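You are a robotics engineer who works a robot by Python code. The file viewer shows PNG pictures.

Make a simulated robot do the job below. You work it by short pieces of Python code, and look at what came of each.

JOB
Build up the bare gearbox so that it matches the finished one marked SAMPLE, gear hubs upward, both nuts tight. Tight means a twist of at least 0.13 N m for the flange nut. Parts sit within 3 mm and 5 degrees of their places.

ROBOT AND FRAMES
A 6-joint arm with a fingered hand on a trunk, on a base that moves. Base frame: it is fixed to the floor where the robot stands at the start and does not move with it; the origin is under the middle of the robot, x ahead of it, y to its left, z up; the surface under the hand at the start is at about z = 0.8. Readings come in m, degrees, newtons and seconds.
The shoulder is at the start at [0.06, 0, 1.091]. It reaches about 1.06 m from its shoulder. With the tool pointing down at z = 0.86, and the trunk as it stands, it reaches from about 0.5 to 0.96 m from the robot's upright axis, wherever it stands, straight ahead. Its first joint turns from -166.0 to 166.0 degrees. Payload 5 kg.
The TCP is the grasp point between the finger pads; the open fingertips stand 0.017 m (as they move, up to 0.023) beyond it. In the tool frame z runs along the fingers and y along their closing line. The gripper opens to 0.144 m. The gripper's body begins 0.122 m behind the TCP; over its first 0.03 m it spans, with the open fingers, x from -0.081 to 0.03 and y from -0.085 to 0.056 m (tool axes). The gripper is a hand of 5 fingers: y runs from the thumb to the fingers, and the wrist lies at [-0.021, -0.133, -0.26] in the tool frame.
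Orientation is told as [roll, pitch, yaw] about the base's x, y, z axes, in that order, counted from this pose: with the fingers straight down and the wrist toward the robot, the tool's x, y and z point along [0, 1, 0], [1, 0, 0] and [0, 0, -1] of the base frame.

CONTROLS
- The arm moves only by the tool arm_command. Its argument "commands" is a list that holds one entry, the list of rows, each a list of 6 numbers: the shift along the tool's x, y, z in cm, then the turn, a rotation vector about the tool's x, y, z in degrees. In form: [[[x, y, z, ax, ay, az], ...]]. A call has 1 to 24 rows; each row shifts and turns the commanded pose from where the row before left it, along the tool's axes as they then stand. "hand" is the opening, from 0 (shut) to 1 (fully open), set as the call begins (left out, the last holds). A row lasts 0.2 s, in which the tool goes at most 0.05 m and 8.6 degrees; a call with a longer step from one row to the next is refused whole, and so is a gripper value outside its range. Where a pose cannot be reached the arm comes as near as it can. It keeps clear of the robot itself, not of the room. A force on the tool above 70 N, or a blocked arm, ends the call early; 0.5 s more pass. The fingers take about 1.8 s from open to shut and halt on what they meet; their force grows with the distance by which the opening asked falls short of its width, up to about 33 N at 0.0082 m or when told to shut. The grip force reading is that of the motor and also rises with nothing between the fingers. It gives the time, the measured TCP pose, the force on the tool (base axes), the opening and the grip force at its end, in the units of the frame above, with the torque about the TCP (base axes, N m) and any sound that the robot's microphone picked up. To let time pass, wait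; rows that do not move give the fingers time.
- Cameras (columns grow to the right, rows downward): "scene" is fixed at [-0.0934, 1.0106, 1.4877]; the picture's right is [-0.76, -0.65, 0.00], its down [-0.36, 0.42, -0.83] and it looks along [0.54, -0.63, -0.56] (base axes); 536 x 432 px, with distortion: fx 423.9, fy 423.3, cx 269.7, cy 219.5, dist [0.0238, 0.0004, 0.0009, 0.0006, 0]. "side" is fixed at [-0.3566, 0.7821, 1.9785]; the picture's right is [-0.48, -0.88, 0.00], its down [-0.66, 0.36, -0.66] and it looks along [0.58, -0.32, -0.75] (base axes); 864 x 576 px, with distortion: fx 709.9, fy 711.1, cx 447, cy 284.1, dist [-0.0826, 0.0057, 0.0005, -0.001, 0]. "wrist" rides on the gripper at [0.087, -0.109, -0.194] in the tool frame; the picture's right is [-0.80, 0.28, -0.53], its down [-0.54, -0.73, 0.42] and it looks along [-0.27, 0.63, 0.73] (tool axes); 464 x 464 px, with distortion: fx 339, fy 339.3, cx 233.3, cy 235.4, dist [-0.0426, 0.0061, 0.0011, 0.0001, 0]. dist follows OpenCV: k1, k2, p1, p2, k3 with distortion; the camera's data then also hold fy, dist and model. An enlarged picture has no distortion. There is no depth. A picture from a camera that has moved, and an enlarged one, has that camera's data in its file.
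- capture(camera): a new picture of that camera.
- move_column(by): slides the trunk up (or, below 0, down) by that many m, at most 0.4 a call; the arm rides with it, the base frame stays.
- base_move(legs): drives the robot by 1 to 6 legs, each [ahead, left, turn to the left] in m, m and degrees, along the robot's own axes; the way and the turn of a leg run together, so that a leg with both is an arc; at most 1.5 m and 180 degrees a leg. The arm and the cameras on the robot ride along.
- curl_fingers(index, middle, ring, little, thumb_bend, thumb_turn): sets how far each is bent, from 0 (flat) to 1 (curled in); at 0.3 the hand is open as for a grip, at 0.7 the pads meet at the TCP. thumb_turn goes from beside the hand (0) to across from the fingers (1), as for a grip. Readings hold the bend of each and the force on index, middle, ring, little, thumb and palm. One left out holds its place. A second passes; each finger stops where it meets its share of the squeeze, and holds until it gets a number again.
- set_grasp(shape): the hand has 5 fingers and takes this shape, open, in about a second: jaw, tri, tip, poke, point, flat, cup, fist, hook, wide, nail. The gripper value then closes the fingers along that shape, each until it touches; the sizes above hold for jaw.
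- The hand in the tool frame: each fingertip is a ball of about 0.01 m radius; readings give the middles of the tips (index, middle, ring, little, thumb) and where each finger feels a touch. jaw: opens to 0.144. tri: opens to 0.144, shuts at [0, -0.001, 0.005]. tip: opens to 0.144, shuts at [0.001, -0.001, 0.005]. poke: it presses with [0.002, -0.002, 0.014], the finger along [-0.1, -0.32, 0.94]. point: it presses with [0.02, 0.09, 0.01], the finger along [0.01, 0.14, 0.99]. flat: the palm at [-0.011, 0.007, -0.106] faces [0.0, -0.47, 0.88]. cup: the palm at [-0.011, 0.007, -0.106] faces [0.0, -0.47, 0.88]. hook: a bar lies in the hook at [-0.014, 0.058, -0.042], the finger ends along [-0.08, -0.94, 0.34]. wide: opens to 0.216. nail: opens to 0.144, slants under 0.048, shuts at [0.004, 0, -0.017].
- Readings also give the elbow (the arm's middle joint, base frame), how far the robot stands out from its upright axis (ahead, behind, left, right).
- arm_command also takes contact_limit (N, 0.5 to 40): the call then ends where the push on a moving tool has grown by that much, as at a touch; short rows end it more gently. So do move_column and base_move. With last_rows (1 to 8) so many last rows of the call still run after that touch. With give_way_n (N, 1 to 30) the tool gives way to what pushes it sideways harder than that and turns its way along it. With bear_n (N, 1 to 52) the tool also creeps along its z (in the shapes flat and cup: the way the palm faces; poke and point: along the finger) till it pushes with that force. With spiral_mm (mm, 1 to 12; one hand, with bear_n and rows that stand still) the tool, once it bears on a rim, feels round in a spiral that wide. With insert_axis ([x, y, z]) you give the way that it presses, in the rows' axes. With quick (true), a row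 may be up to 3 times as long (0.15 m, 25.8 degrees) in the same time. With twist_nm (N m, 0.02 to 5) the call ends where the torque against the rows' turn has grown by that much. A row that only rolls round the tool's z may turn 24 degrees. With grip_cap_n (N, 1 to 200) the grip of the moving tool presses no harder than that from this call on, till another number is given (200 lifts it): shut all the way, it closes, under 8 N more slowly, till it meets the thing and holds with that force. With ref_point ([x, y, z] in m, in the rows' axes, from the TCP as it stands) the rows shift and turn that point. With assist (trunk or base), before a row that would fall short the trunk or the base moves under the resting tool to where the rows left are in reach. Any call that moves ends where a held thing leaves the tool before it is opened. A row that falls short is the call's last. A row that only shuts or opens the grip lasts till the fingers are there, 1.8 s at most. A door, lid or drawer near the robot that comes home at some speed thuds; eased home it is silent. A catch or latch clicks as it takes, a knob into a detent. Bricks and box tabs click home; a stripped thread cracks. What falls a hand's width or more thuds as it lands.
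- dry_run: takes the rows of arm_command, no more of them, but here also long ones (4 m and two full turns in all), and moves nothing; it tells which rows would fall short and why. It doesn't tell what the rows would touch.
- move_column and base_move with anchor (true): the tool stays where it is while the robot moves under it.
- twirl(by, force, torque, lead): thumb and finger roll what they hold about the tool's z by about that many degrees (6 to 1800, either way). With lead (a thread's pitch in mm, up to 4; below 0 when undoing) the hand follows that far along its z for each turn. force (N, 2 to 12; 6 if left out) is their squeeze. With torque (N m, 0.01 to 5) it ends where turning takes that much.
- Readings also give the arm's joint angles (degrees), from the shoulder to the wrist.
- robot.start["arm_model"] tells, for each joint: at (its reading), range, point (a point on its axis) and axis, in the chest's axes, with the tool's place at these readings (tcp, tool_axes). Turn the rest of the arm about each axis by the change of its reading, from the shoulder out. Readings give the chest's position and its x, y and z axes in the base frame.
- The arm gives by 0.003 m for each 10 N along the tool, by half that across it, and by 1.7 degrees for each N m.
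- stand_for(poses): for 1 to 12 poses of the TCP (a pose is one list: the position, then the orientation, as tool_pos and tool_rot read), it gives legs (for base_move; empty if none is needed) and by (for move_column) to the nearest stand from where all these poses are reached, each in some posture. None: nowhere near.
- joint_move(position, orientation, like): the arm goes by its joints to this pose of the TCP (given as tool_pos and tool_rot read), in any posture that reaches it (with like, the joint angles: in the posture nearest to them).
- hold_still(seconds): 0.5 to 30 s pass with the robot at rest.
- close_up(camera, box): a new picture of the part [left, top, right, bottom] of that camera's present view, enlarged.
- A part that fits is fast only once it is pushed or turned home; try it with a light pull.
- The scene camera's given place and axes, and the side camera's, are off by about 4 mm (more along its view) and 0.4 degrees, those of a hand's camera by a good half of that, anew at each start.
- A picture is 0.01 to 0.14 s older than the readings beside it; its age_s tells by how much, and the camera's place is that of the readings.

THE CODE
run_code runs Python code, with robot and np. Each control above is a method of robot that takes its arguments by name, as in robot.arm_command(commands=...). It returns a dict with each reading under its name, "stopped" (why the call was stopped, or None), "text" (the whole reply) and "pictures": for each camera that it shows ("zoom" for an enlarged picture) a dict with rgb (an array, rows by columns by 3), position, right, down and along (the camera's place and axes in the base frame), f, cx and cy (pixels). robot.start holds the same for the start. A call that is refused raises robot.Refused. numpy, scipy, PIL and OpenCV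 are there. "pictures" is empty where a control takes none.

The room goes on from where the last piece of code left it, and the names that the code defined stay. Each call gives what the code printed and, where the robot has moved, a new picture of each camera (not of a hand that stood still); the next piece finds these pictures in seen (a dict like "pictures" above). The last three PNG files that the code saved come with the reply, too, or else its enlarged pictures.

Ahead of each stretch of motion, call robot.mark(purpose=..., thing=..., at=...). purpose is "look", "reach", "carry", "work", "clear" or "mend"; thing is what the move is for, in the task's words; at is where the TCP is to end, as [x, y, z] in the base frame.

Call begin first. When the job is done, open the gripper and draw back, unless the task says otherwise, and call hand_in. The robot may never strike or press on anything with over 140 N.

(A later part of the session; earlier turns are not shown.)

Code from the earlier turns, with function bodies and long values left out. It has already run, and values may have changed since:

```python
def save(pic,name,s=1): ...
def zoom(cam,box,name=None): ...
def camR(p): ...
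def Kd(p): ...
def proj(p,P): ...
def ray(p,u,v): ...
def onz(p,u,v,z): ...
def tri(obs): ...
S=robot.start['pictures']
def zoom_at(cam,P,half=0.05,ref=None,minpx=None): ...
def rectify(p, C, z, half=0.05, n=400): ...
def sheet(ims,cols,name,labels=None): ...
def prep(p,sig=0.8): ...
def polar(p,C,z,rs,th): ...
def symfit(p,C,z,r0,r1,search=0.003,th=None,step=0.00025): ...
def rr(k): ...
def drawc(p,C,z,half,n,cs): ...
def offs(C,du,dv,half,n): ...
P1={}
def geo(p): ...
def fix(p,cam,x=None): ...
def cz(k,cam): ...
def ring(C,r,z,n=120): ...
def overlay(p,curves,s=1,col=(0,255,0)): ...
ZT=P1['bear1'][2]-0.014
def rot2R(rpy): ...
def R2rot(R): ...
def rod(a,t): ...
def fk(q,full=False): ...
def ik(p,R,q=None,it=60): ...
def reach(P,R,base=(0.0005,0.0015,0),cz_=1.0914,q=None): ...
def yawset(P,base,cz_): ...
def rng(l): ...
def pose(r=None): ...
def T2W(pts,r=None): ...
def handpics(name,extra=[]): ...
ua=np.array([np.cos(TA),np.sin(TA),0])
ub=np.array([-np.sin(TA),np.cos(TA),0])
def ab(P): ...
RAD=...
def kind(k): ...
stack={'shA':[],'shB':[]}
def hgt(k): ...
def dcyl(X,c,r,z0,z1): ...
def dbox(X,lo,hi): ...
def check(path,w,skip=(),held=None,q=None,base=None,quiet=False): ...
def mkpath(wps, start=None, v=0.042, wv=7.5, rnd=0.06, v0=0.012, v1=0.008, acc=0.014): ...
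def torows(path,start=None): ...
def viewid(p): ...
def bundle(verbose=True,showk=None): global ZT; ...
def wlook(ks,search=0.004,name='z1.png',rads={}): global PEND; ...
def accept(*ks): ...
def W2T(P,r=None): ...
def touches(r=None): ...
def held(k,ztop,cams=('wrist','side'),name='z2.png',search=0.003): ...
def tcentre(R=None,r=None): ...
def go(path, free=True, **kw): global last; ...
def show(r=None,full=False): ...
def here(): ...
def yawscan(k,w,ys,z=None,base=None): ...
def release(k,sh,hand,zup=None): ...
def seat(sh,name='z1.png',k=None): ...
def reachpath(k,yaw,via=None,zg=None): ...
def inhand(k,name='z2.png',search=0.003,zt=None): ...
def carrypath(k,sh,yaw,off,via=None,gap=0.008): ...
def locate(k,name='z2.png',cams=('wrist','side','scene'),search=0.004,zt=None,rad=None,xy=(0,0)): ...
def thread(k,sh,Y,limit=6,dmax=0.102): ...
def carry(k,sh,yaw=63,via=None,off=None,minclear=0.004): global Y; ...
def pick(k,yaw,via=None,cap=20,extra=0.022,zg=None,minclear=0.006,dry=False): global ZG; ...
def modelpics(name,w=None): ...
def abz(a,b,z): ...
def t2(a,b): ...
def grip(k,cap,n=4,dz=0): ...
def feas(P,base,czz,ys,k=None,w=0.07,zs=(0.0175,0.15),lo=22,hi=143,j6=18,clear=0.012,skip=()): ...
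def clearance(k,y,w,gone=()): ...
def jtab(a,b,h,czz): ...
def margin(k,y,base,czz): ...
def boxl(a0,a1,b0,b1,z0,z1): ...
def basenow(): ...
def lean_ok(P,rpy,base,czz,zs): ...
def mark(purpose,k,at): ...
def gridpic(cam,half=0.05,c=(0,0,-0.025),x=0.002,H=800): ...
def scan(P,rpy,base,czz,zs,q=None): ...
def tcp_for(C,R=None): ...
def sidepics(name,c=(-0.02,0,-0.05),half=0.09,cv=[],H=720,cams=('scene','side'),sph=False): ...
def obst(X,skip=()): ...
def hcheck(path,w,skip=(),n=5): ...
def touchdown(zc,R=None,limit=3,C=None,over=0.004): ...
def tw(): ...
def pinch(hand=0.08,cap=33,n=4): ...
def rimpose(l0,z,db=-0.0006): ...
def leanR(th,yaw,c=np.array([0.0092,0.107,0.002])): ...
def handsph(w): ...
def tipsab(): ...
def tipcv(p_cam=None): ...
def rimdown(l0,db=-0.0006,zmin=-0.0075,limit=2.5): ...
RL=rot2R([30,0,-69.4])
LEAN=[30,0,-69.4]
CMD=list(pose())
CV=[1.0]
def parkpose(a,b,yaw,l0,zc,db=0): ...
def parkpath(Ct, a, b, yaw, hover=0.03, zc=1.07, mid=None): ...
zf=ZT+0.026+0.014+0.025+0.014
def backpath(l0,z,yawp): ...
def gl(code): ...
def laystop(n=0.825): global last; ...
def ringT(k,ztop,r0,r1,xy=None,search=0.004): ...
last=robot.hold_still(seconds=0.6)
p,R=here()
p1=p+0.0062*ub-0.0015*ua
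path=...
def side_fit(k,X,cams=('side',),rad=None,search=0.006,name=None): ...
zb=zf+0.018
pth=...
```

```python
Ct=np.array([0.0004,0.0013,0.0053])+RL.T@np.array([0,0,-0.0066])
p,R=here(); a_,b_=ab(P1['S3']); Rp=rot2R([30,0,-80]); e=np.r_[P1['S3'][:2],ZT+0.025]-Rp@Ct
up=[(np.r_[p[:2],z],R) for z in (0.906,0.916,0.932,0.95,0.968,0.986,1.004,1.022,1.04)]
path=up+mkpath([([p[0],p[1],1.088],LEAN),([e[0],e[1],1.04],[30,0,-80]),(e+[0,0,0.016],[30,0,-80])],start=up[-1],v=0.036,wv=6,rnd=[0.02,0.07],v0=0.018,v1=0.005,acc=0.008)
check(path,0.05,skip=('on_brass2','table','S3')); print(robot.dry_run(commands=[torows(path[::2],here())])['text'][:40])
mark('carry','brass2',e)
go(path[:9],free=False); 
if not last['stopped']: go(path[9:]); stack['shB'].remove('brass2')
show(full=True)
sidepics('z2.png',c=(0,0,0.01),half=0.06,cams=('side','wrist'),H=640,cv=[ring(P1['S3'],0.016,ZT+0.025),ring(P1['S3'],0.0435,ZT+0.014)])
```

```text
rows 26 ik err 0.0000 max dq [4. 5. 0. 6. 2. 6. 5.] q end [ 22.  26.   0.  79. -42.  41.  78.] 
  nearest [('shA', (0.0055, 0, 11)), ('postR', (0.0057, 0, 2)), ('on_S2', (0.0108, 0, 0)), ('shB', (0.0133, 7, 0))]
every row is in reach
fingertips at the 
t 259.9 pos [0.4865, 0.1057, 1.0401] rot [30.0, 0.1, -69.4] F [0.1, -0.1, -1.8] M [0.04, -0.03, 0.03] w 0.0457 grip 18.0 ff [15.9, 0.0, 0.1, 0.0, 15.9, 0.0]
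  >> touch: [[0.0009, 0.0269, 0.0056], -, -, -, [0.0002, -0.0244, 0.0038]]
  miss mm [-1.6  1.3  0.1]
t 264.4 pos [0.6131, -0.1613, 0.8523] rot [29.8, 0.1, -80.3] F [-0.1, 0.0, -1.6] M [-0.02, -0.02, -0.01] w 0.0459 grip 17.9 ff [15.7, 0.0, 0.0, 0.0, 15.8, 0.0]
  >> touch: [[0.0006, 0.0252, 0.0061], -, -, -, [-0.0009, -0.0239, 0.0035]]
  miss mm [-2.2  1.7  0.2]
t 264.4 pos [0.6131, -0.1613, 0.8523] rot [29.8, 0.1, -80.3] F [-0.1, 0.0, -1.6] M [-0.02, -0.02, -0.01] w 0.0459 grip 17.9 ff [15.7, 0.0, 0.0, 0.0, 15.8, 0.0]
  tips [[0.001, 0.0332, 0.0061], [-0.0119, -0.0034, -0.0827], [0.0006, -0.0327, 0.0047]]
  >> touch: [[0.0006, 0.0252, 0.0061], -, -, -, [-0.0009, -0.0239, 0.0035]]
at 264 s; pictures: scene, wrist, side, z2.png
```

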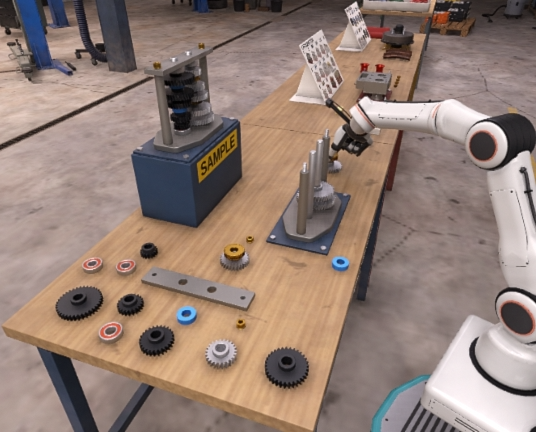

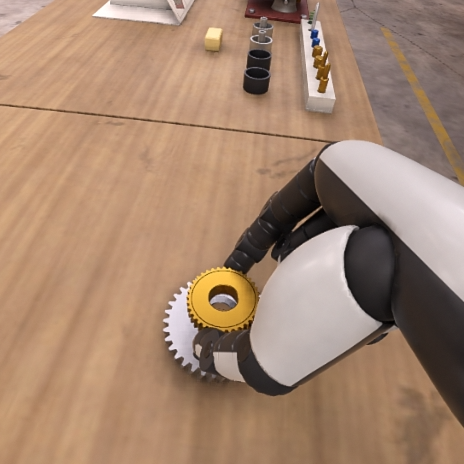

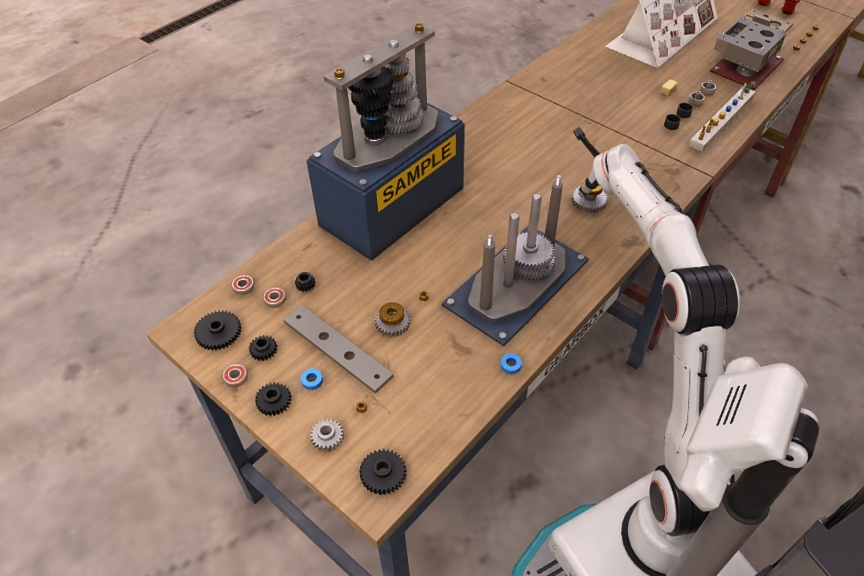

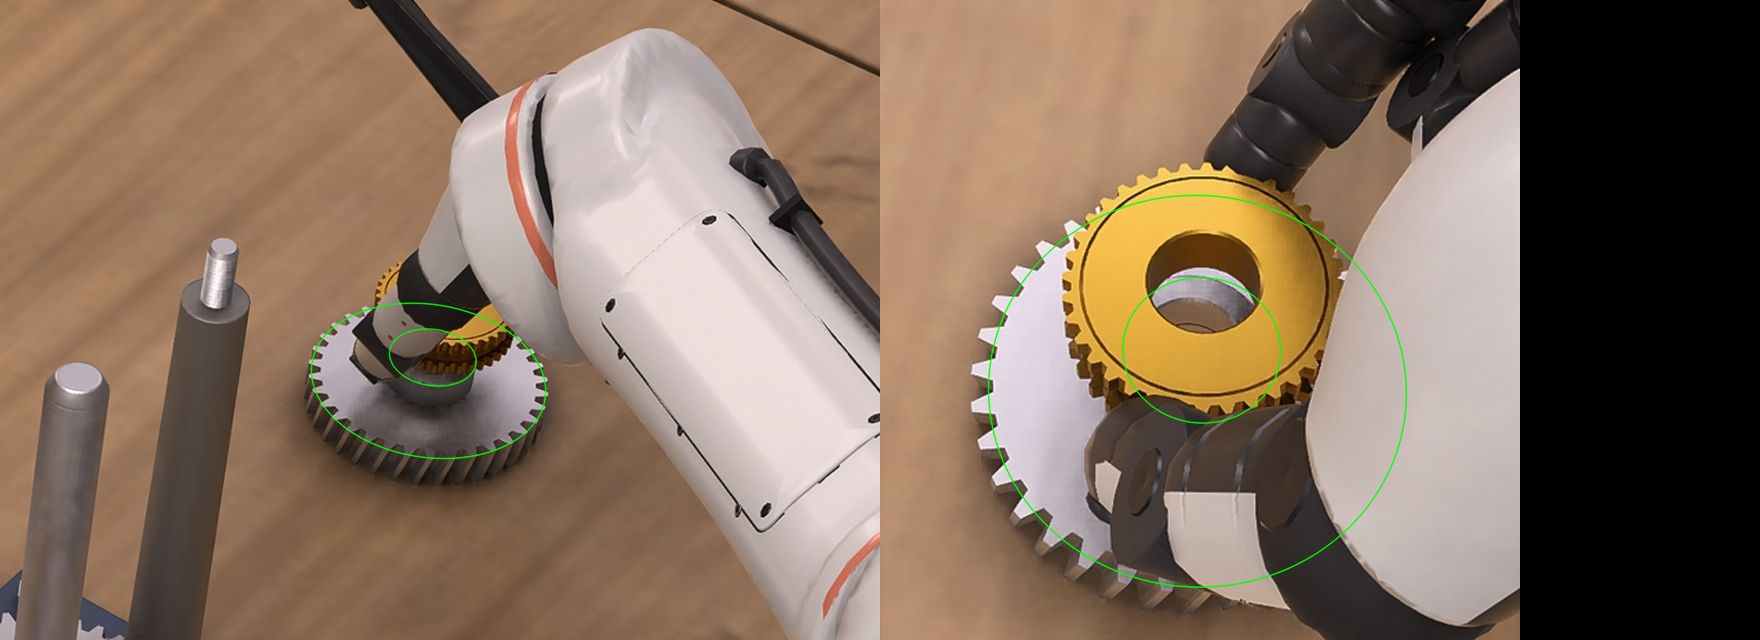

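```python
p,R=here(); d=np.array([0.003,-0.0005,0])
go([(p+d*f-[0,0,z],R) for f,z in ((0.6,0.005),(1,0.010),(1,0.0135),(1,0.016),(1,0.018),(1,0.020))],free=False,contact_limit=2)
c=np.array(last['tool_pos'])+pose()[1]@Ct; print('underside',c, c[2]-ZT)
assert last['stopped']
P1['brass2']=np.r_[c[:2],ZT+0.039]
p,R=here(); yawp=-80; E=rimpose(0.0225,zf-0.007,0.0008)
wps=[(p+[0,0,0.012],[30,0,yawp]),([p[0]-0.015,p[1]+0.005,ZT+0.14],[30,0,yawp]),(np.r_[(rimpose(0.095,0)-0.07*ub)[:2],1.01],[30,0,-72]),(np.r_[rimpose(0.06,0)[:2],0.98],LEAN),(rimpose(0.027,zf+0.04,0.0008),LEAN),(rimpose(0.026,zf+0.012,0.0008),LEAN)]
path=[(p,R)]*2+mkpath(wps,start=here(),v=0.035,rnd=[0.004,0.06,0.05,0.03,0.02],v0=0.005,v1=0.005,acc=0.009)
e_,near,q_=check(path,0.093,skip=('S3','table')); t=robot.dry_run(commands=[torows(path[:24],here())])['text']; print(t[:40])
assert near[0][1][0]>0.004 and t.startswith('every')
mark('reach','S2',path[-1][0]); go(path,hand=0.63); tipsab()
c=side_fit('brass2',P1['brass2'],name='z1.png')
```

```text
t 266.1 pos [0.6167, -0.1626, 0.8368] rot [29.8, 0.1, -80.3] F [-1.2, -0.4, -1.7] M [-0.01, 0.0, -0.01] w 0.0459 grip 18.2 ff [16.1, 0.0, 0.0, 0.0, 15.9, 0.0]
  >> touch: [[0.0014, 0.0261, 0.0064], -, -, -, [0.0005, -0.0235, 0.0037]]
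  >> stopped in row 6: the force on the tool changed by as much as was asked; the commanded pose now lies on the row's line, as far along as the tool got
  miss mm [-0.5  0.1  4.6]
underside [ 0.61983154 -0.16336409  0.82579742] 0.02569760789607045
rows 21 ik err 0.0000 max dq [4. 5. 0. 5. 3. 4. 6.] q end [ -0.  -9.   0. 116. -54.  47.  93.] 
  nearest [('on_S2', (0.005, 20, 0)), ('postR', (0.0099, 20, 0)), ('shA', (0.0112, 20, 10)), ('on_S1', (0.0267, 20, 0))]
every row is in reach
fingertips at the 
t 272.6 pos [0.464, 0.0949, 0.8934] rot [30.1, -0.1, -69.0] F [0.3, -1.0, 0.2] M [-0.02, -0.01, 0.04] w 0.0911 grip 0.0 ff [0.0, 0.0, 0.0, 0.0, 0.1, 0.1]
  tips [[-0.0007, 0.0549, 0.007], [-0.0119, -0.005, -0.067], [-0.0002, -0.0568, 0.0042]]
  miss mm [-0.3 -0.  -1.9]
   index l,b,z-face mm 25.8 -54.0 8.0
   middle l,b,z-face mm 73.0 5.7 66.3
   thumb l,b,z-face mm 27.5 57.7 10.5
side brass2 [ 0.6193 -0.1639  0.8391] [-0.5 -0.5  0. ]
at 273 s; pictures: scene, wrist, side, z1.png
```

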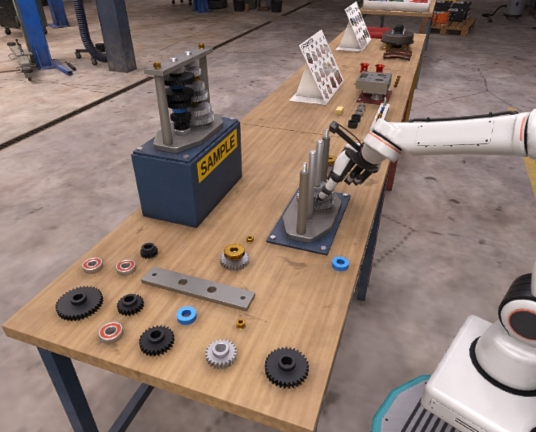

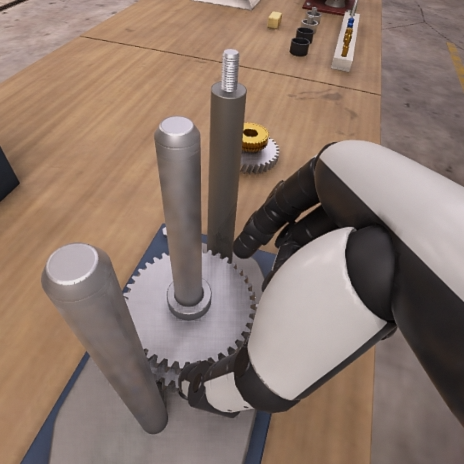

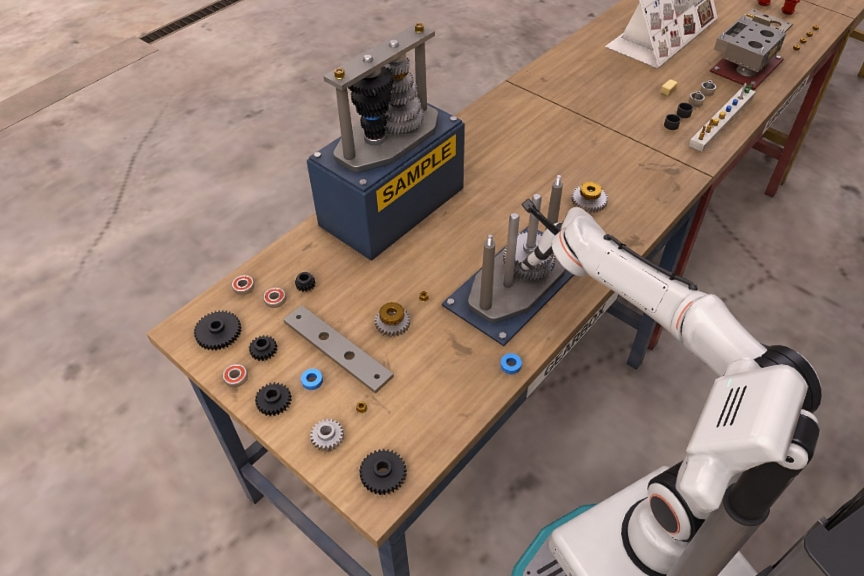

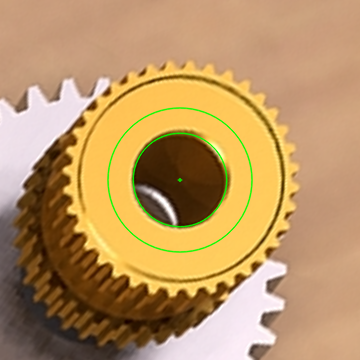

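```python
P1['brass2'][:2]=c[0][:2]
p,R=here()
path=[(p+da*ua-0.0008*ub-[0,0,z],R) for da,z in ((0.001,0.006),(0.002,0.012),(0.004,0.016),(0.008,0.0178),(0.012,0.0178),(0.0142,0.0178),(0.0153,0.0178))]
mark('reach','S2',path[-1][0]); go(path,contact_limit=2.5); tipsab(); print(tw())
l_=[-(T2W(last['fingertips'][i])[0]-P1['shB'])@ua for i in (0,4)]; z_=[T2W(last['fingertips'][i])[0][2]-zf for i in (0,4)]
if np.mean(l_)<0.0135 and -0.0105<np.mean(z_)<-0.007:
    pinch(0.505,33,3); tipsab()
```

```text
t 274.4 pos [0.4777, 0.0999, 0.8766] rot [30.0, -0.2, -69.0] F [-0.7, -0.8, 0.6] M [-0.03, -0.01, 0.03] w 0.0917 grip 0.0 ff [0.1, 0.0, 0.1, 0.0, 0.6, 0.1]
  >> touch: [-, -, -, -, [0.0037, -0.0552, 0.0058]]
  miss mm [-1.1  0.4  0.1]
   index l,b,z-face mm 11.2 -54.1 -8.7
   middle l,b,z-face mm 58.3 5.6 49.6
   thumb l,b,z-face mm 13.0 57.6 -6.4
[None, None, None, None, [0.4636, 0.1536, 0.8732]]
t 275.5 pos [0.4776, 0.0998, 0.8768] rot [30.0, 0.0, -69.0] F [-2.0, 1.1, -0.6] M [0.11, 0.03, 0.05] w 0.0826 grip 33.2 ff [31.2, 0.0, 0.0, 0.1, 32.7, 0.0]
  tips [[-0.0009, 0.052, 0.0059], [-0.0118, -0.006, -0.0765], [-0.0005, -0.0529, 0.004]]
  >> mean force: [-0.95, 0.51, 0.22]
  >> touch: [[0.0013, 0.0462, 0.0072], -, -, -, [0.0004, -0.0459, 0.0053]]
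  miss mm [-0.7  0.1  0.3]
  touch world [[0.4986, 0.0584, 0.8712], None, None, None, [0.4639, 0.1437, 0.8724]]
   index l,b,z-face mm 12.1 -51.3 -7.9
   middle l,b,z-face mm 63.1 6.4 58.1
   thumb l,b,z-face mm 13.4 53.6 -6.0
at 276 s; pictures: scene, wrist, side
```

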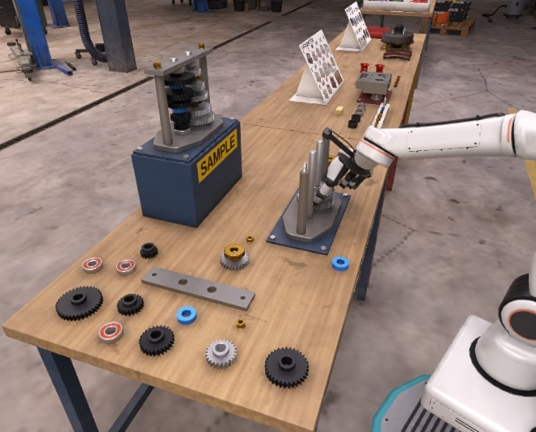

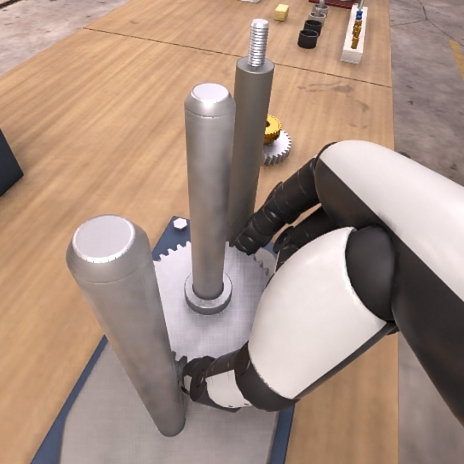

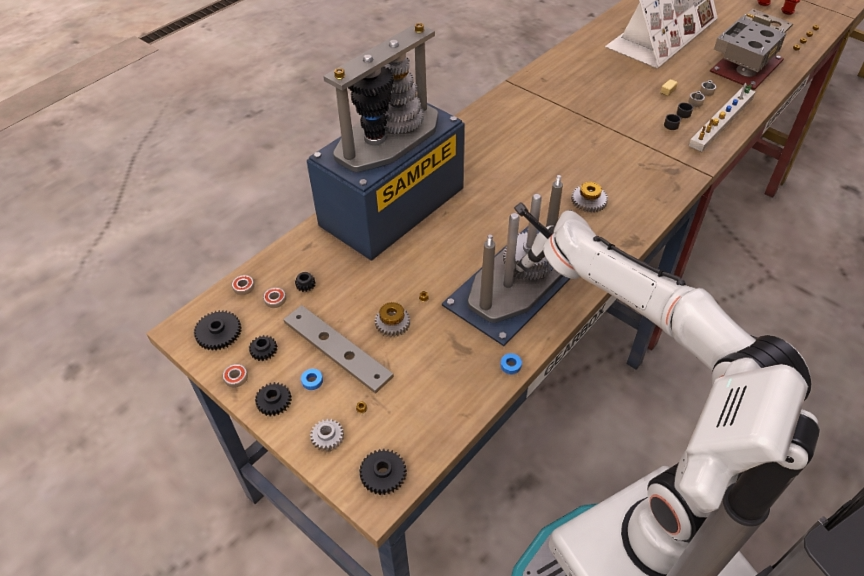

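```python
laystop(0.829)
```

```text
[0.46, 0.92, 1.0, 1.0, 0.49, 1.0] [31.1, 0.0, 0.0, 0.0, 32.8, 0.0] [-2.3, 0.3, 0.3]
[0.46, 0.88, 1.0, 1.0, 0.49, 1.0] [31.2, 0.0, 0.0, 0.0, 32.7, 0.1] [-2.1, 1.0, 0.3]
[0.46, 0.85, 1.0, 1.0, 0.49, 1.0] [31.1, 0.0, 0.0, 0.0, 32.9, 0.1] [-1.6, 0.4, 0.6]
[0.45, 0.82, 1.0, 1.0, 0.52, 1.0] [22.0, 4.3, 0.0, 0.0, 28.4, 0.0] [-3.9, 5.9, -0.3]
t 279.5 pos [0.4777, 0.101, 0.8772] rot [30.0, -0.1, -68.9] F [-3.9, 5.9, -0.3] M [0.01, 0.11, 0.04] w 0.0913 grip 27.5 ff [22.0, 4.3, 0.0, 0.0, 28.4, 0.0]
  tips [[0.0004, 0.0549, 0.0061], [-0.0142, -0.0162, -0.0293], [-0.0017, -0.0515, 0.004]]
  >> mean force: [-2.27, 2.02, 0.11]
  >> touch: [[0.0011, 0.0491, 0.0056], [-0.0198, 0.0075, -0.0141], -, -, [0.0012, -0.0429, 0.0048]]
   index l,b,z-face mm 10.2 -53.1 -6.9
   middle l,b,z-face mm 41.2 17.8 16.3
   thumb l,b,z-face mm 14.0 53.3 -6.3
[[0.4989, 0.0565, 0.873], [0.4578, 0.0853, 0.8795], None, None, [0.4655, 0.1423, 0.8736]]
at 279 s; pictures: scene, wrist, side
```

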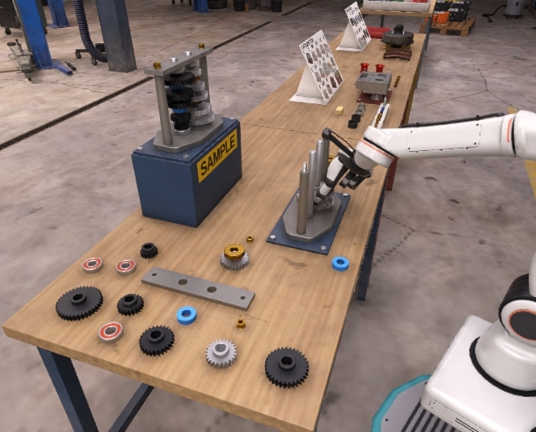

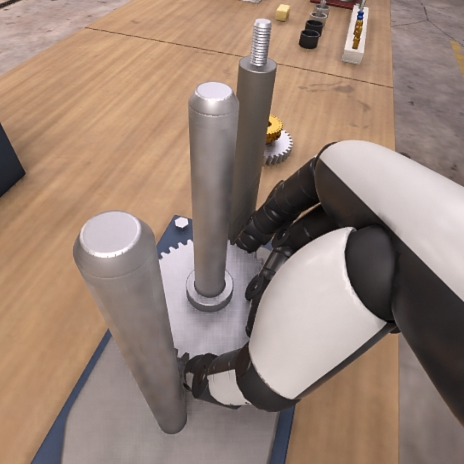

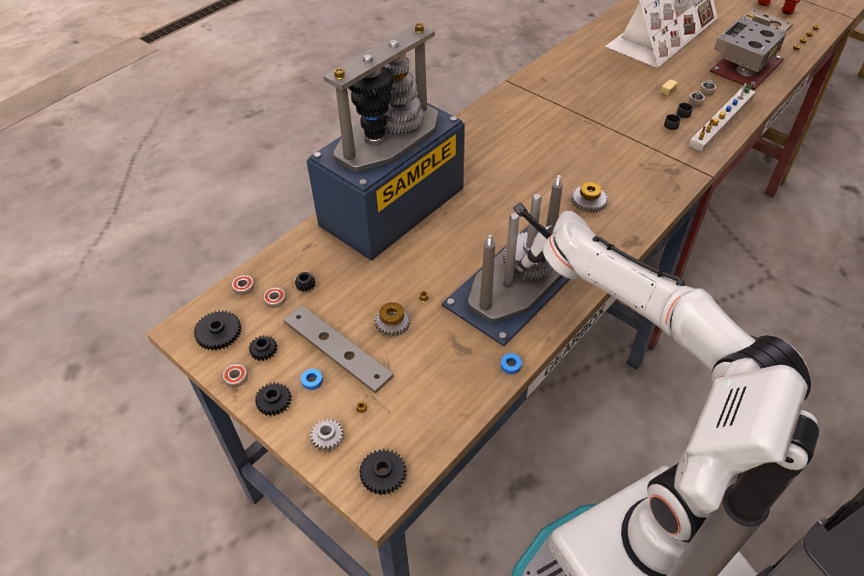

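```python
def unload(first=None,n=3,tol=1.6):
    for i in range(n):
        F=np.array(last.get('mean force') or last['ft_force']) if i else np.array(last['ft_force'])
        Fb=0.5*(F@ub)+0.5*(last['finger forces'][4]-last['finger forces'][0]); Fa=F@ua
        if abs(Fb)<tol and not (first and i==0): break
        d=(first if first and i==0 else Fb*0.0011)*ub+np.clip(Fa*0.0003,-0.001,0.001)*ua
        p,R=here(); go([(p+d*0.5,R),(p+d,R),(p+d,R),(p+d,R)],free=False)
    show(full=True); tipsab()
mark('carry','S2',here()[0]+0.01*ub); unload(first=0.009)
```

```text
t 280.5 pos [0.4745, 0.1086, 0.8759] rot [30.1, -0.5, -69.1] F [0.2, 1.3, -0.5] M [-0.11, -0.07, 0.01] w 0.0912 grip 21.1 ff [20.2, 0.1, 0.0, 0.0, 21.9, 0.0]
  >> mean force: [-0.42, 1.22, 0.12]
  >> touch: [[0.0015, 0.0553, 0.0063], -, -, -, [0.0007, -0.0365, 0.003]]
  miss mm [-0.2  0.7 -0.6]
t 280.5 pos [0.4745, 0.1086, 0.8759] rot [30.1, -0.5, -69.1] F [0.2, 1.3, -0.5] M [-0.11, -0.07, 0.01] w 0.0912 grip 21.1 ff [20.2, 0.1, 0.0, 0.0, 21.9, 0.0]
  tips [[0.0, 0.063, 0.0053], [-0.0117, -0.0201, -0.032], [-0.0004, -0.0447, 0.0029]]
  >> mean force: [-0.42, 1.22, 0.12]
  >> touch: [[0.0015, 0.0553, 0.0063], -, -, -, [0.0007, -0.0365, 0.003]]
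   index l,b,z-face mm 11.4 -53.0 -7.2
   middle l,b,z-face mm 40.7 30.2 18.4
   thumb l,b,z-face mm 13.6 54.7 -6.3
at 281 s; pictures: scene, wrist, side
```

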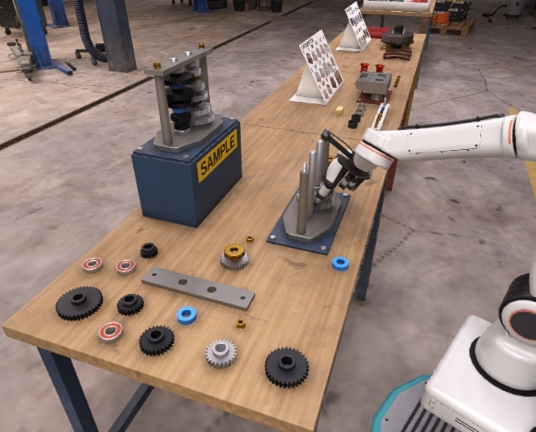

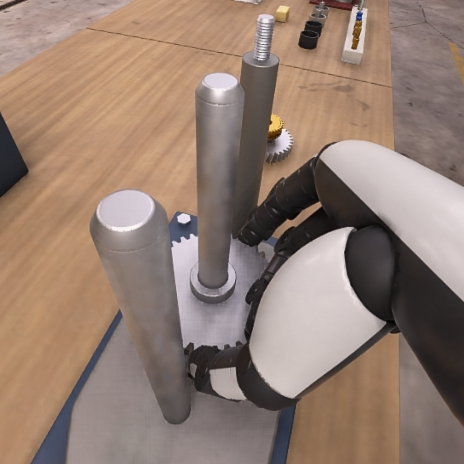

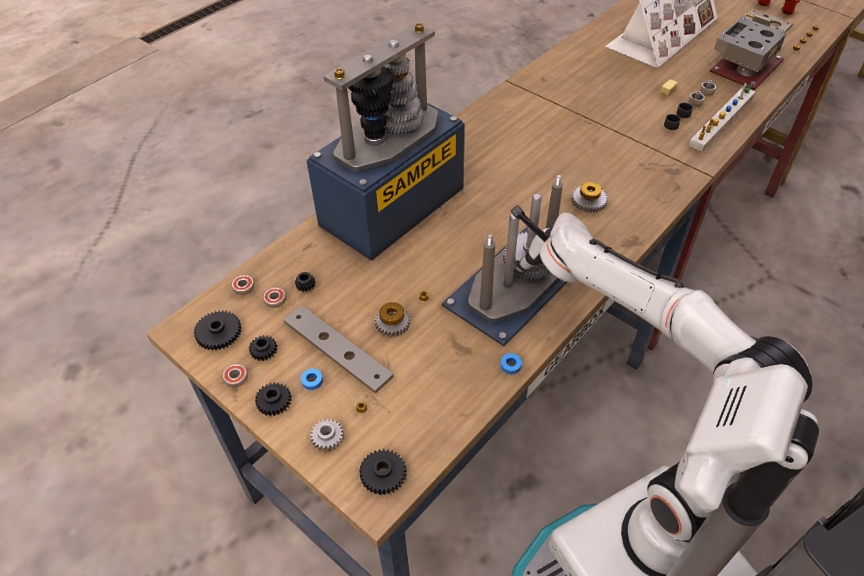

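```python
for i in range(6):
    last=robot.hold_still(seconds=0.5); print(last['clock'],last['bend'][:2],last['finger forces'],last['fingertips'][1],last['fingertips'][0],last['mean force'],last['gripper_force'])
```

```text
281.0 [0.41, 0.82] [20.5, 5.4, 0.0, 0.1, 21.1, 0.0] [-0.0141, -0.0171, -0.0295] [0.0, 0.063, 0.0053] [0.17, 1.93, -0.28] 23.6
281.5 [0.41, 0.81] [17.0, 11.6, 0.0, 0.0, 20.7, 0.0] [-0.0126, -0.0135, -0.0269] [0.0, 0.063, 0.0053] [0.8, 3.12, 1.22] 24.6
282.0 [0.41, 0.81] [17.0, 11.7, 0.0, 0.0, 20.8, 0.0] [-0.0126, -0.0135, -0.0269] [0.0, 0.063, 0.0053] [2.43, 3.24, 2.18] 24.8
282.6 [0.41, 0.81] [16.9, 11.6, 0.1, 0.1, 20.8, 0.0] [-0.0126, -0.0135, -0.0269] [0.0, 0.063, 0.0053] [2.22, 4.32, 1.74] 25.1
283.1 [0.41, 0.81] [16.9, 11.7, 0.0, 0.0, 20.8, 0.0] [-0.0126, -0.0135, -0.0269] [0.0, 0.063, 0.0053] [2.67, 4.03, 1.88] 24.6
283.6 [0.41, 0.81] [16.9, 11.5, 0.0, 0.1, 20.8, 0.0] [-0.0126, -0.0135, -0.0269] [0.0, 0.063, 0.0053] [2.62, 4.04, 2.11] 24.6
at 284 s; pictures: scene, wrist, side
```

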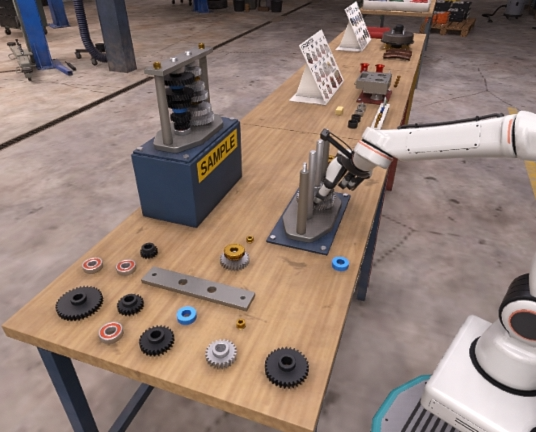

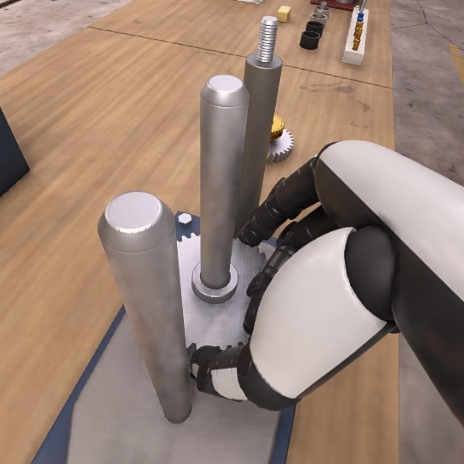

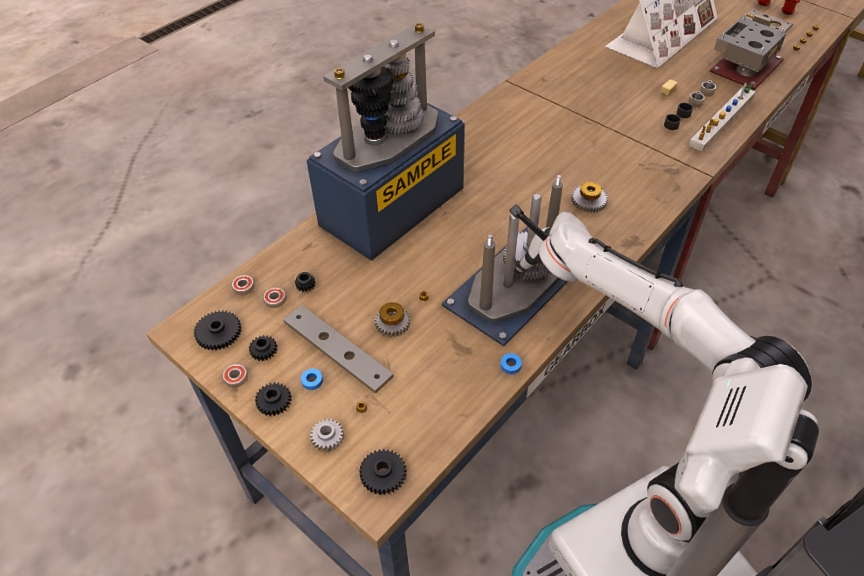

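```python
p,R=here(); d=-0.0075*ub
go([(p+d*0.4,R),(p+d*0.8,R),(p+d,R),(p+d,R),(p+d,R)],free=False,hand=0.50,grip_cap_n=33)
unload(tol=2.0); print(tw())
```

```text
t 285.0 pos [0.4753, 0.1024, 0.8775] rot [30.2, -0.1, -68.7] F [-5.7, 7.7, 2.3] M [0.13, 0.01, 0.09] w 0.0815 grip 32.9 ff [25.7, 0.0, 0.0, 0.1, 35.8, 0.0]
  tips [[-0.0001, 0.0576, 0.0062], [-0.0116, -0.0069, -0.0805], [-0.0015, -0.0472, 0.0046]]
  >> mean force: [-5.44, 8.08, 1.79]
  >> touch: [[0.0011, 0.0509, 0.0071], -, -, -, [0.0002, -0.0407, 0.0047]]
  miss mm [-2.1  1.5  1. ]
t 285.9 pos [0.4739, 0.1082, 0.878] rot [30.1, -0.2, -69.2] F [1.8, -2.5, -0.2] M [-0.01, -0.01, 0.01] w 0.0806 grip 33.3 ff [34.1, 0.1, 0.0, 0.0, 31.0, 0.0]
  >> mean force: [2.2, -1.91, 0.18]
  >> touch: [[0.0009, 0.0547, 0.0063], -, -, -, [0.0002, -0.0368, 0.0046]]
  miss mm [ 1.  -2.4  1.5]
t 286.8 pos [0.4742, 0.1079, 0.8782] rot [30.2, -0.3, -69.0] F [-1.0, 1.7, -0.5] M [0.03, -0.01, 0.0] w 0.0805 grip 32.9 ff [31.8, 0.0, 0.0, 0.0, 33.9, 0.1]
  >> mean force: [-1.14, 1.3, -0.07]
  >> touch: [[0.0012, 0.054, 0.0057], -, -, -, [0.0005, -0.0369, 0.005]]
  miss mm [-0.2  0.1  1.7]
t 286.8 pos [0.4742, 0.1079, 0.8782] rot [30.2, -0.3, -69.0] F [-1.0, 1.7, -0.5] M [0.03, -0.01, 0.0] w 0.0805 grip 32.9 ff [31.8, 0.0, 0.0, 0.0, 33.9, 0.1]
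  tips [[0.0004, 0.0613, 0.0066], [-0.0114, -0.003, -0.083], [-0.0012, -0.0446, 0.004]]
  >> mean force: [-1.14, 1.3, -0.07]
  >> touch: [[0.0012, 0.054, 0.0057], -, -, -, [0.0005, -0.0369, 0.005]]
   index l,b,z-face mm 10.9 -51.8 -6.1
   middle l,b,z-face mm 66.6 12.5 65.1
   thumb l,b,z-face mm 14.3 54.1 -5.2
[[0.4972, 0.0589, 0.8742], None, None, None, [0.4637, 0.1434, 0.8739]]
at 287 s; pictures: scene, wrist, side
```

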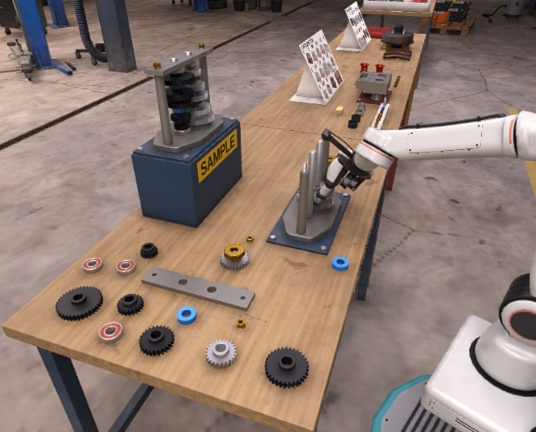

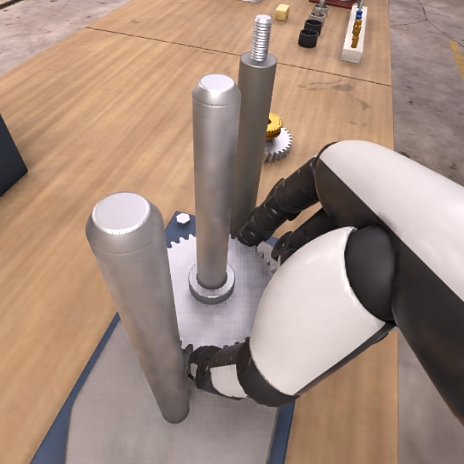

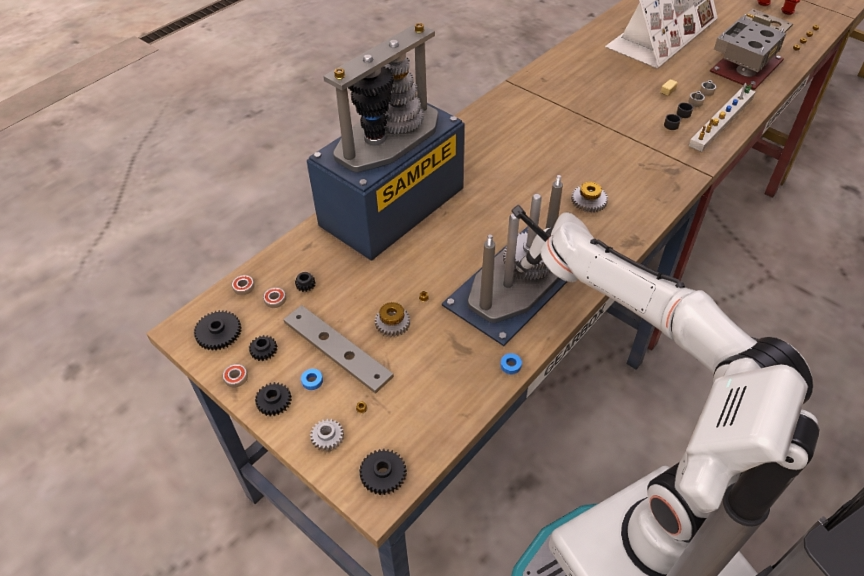

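```python
p,R=here(); z0=p[2]
Cg=W2T(np.r_[P1['shB'][:2]+0.001*ub[:2],zf-0.007]); print(Cg)
zs=z0+np.cumsum([0.003,0.005,0.008,0.011,0.013,0.014,0.014,0.014,0.014,0.014,0.013,0.011,0.008,0.004])
path=[(np.r_[p[:2],z],R) for z in zs]
mark('carry','S2',path[-1][0]); go(path,free=False); show(full=True); tipsab(); print(tw())
sidepics('z2.png',c=(0,0,-0.01),half=0.07,cams=('scene','wrist'),H=640)
```

```text
[0.00978588 0.00854619 0.01280555]
t 290.1 pos [0.4751, 0.1064, 1.0204] rot [30.1, 0.1, -69.2] F [-2.7, 0.3, -9.6] M [0.06, 0.05, -0.03] w 0.0794 grip 30.8 ff [28.2, 0.0, 0.0, 0.1, 30.0, 0.0]
  >> touch: [[-0.0006, 0.0543, 0.0062], -, -, -, [-0.0021, -0.0366, 0.0047]]
  miss mm [ 0.7 -1.4 -2.1]
t 290.1 pos [0.4751, 0.1064, 1.0204] rot [30.1, 0.1, -69.2] F [-2.7, 0.3, -9.6] M [0.06, 0.05, -0.03] w 0.0794 grip 30.8 ff [28.2, 0.0, 0.0, 0.1, 30.0, 0.0]
  tips [[-0.0007, 0.0604, 0.006], [-0.0114, -0.003, -0.083], [-0.0031, -0.0443, 0.0042]]
  >> touch: [[-0.0006, 0.0543, 0.0062], -, -, -, [-0.0021, -0.0366, 0.0047]]
   index l,b,z-face mm 12.0 -52.6 135.7
   middle l,b,z-face mm 66.1 10.5 207.4
   thumb l,b,z-face mm 15.4 52.1 136.2
[[0.4968, 0.0566, 1.0146], None, None, None, [0.4626, 0.1408, 1.0153]]
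at 290 s; pictures: scene, wrist, side, z2.png
```

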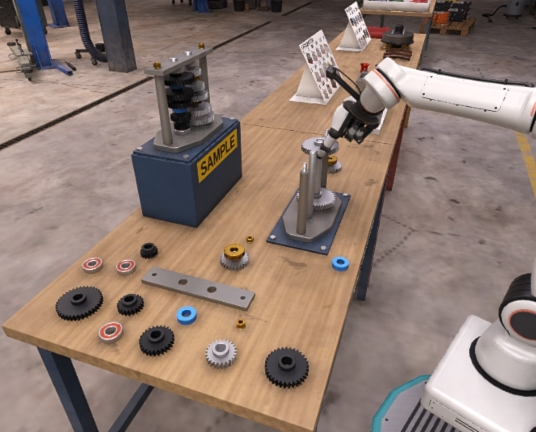

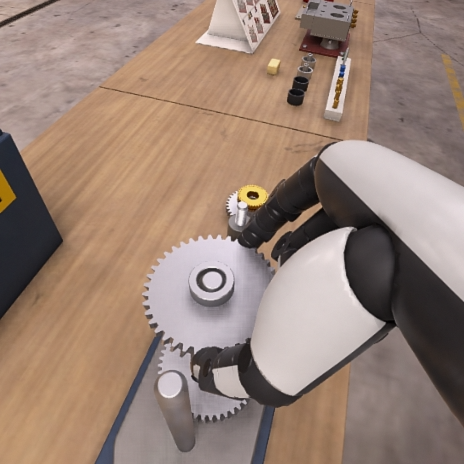

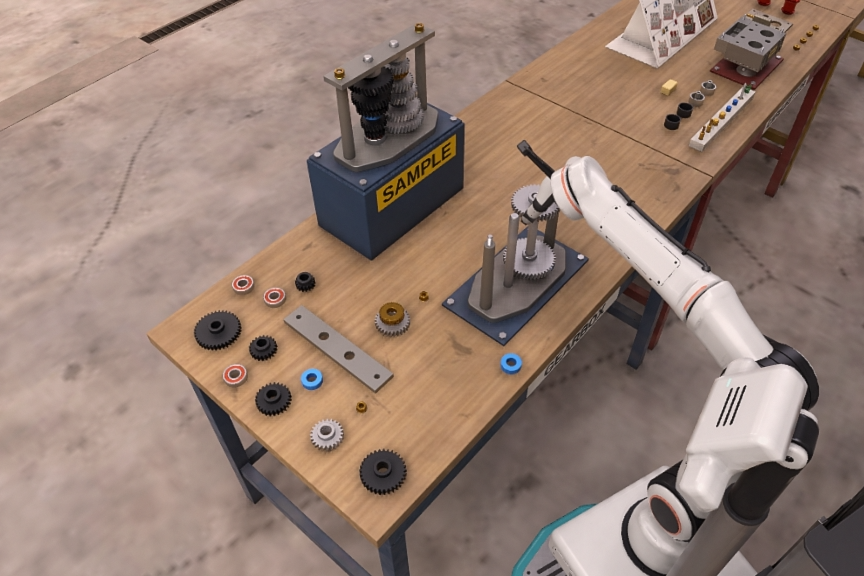

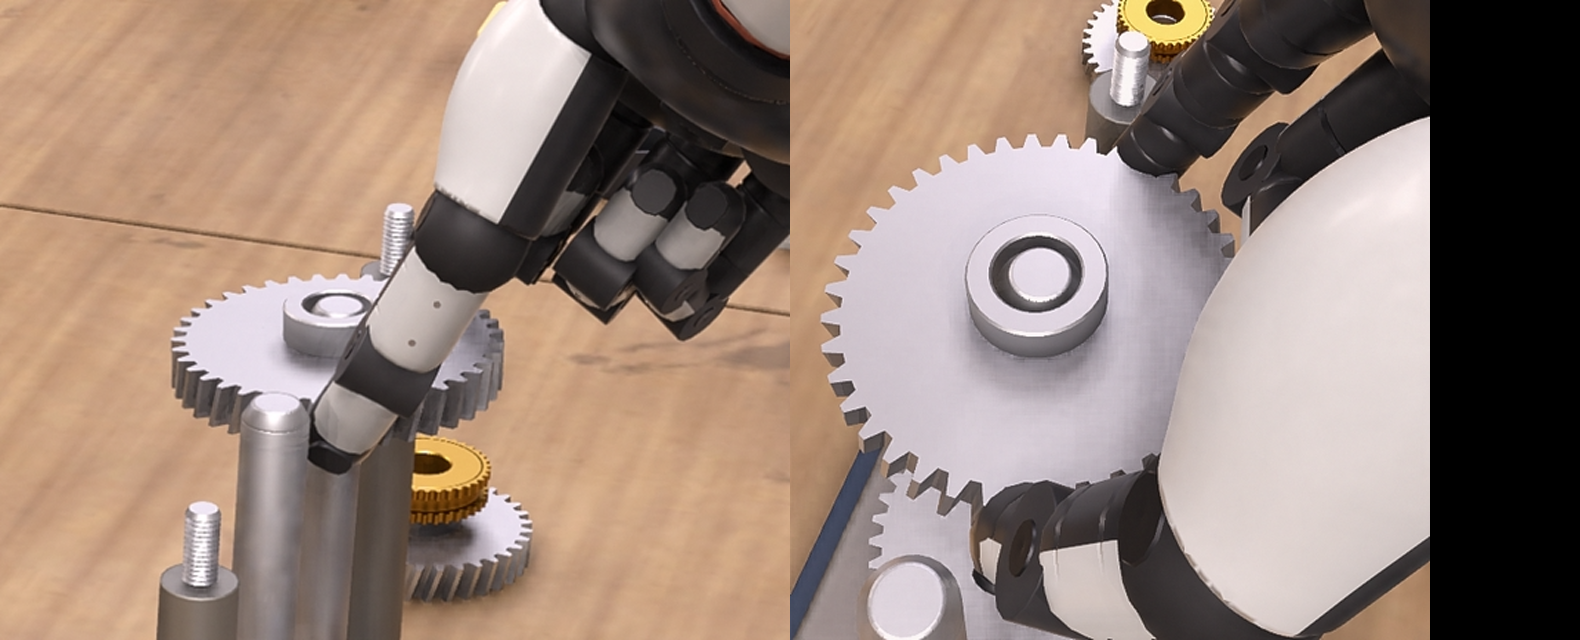

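```python
def setgear(k,ztop):
    global GEAR
    t=np.array([last['touch'][0],last['touch'][4]]); pc=t.mean(0); ax=(t[0]-t[1]); ax/=np.linalg.norm(ax)
    Rm=pose()[1]; GEAR=dict(k=k,pc=pc,ax=ax,top=W2T(np.r_[P1['shB'][:2],ztop]),up=Rm.T@np.array([0,0,1.]))
def gearcurves(th):
    G=GEAR; Rg=rod(G['ax'],np.radians(th)); up=Rg@G['up']
    if (pose()[1]@(rod(G['ax'],0.3)@G['up']))@(pose()[1]@np.array([1,0,0]))<(pose()[1]@G['up'])@(pose()[1]@np.array([1,0,0])): Rg=Rg.T; up=Rg@G['up']
    top=G['pc']+Rg@(G['top']-G['pc']); u=np.cross(up,G['ax']); u/=np.linalg.norm(u); v=np.cross(up,u); a=np.linspace(0,2*np.pi,90)
    c=lambda r,d: T2W(top-d*up+r*(np.outer(np.cos(a),u)+np.outer(np.sin(a),v)))
    return [c(0.016,0),c(0.0112,0),c(RAD[G['k']],0.011),c(RAD[G['k']],0.025)]
setgear('S2',1.031)
p,R=here(); p=p-0.001*ua
path=[(np.r_[p[:2],p[2]+z],R) for z in (0.005,0.011,0.017,0.023,0.029,0.034,0.038)]
mark('carry','S2',path[-1][0]); go(path,free=False); show(full=True); print(tw())
sidepics('z2.png',c=(0,0,0.0),half=0.07,cams=('scene','wrist'),H=640,cv=gearcurves(0)[:3])
```

```text
t 291.9 pos [0.4747, 0.1063, 1.0607] rot [29.8, -0.1, -69.2] F [-0.4, -0.8, -7.2] M [0.03, 0.2, -0.01] w 0.0792 grip 29.6 ff [27.8, 0.1, 0.0, 0.0, 27.6, 0.1]
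  >> touch: [[-0.0006, 0.0535, 0.0072], -, -, -, [-0.0014, -0.0354, 0.0062]]
  miss mm [ 1.3 -1.2  0.2]
t 291.9 pos [0.4747, 0.1063, 1.0607] rot [29.8, -0.1, -69.2] F [-0.4, -0.8, -7.2] M [0.03, 0.2, -0.01] w 0.0792 grip 29.6 ff [27.8, 0.1, 0.0, 0.0, 27.6, 0.1]
  tips [[-0.0013, 0.0611, 0.0055], [-0.0114, -0.003, -0.083], [-0.0016, -0.0443, 0.0035]]
  >> touch: [[-0.0006, 0.0535, 0.0072], -, -, -, [-0.0014, -0.0354, 0.0062]]
[[0.4966, 0.0574, 1.0542], None, None, None, [0.4639, 0.14, 1.0546]]
at 292 s; pictures: scene, wrist, side, z2.png
```

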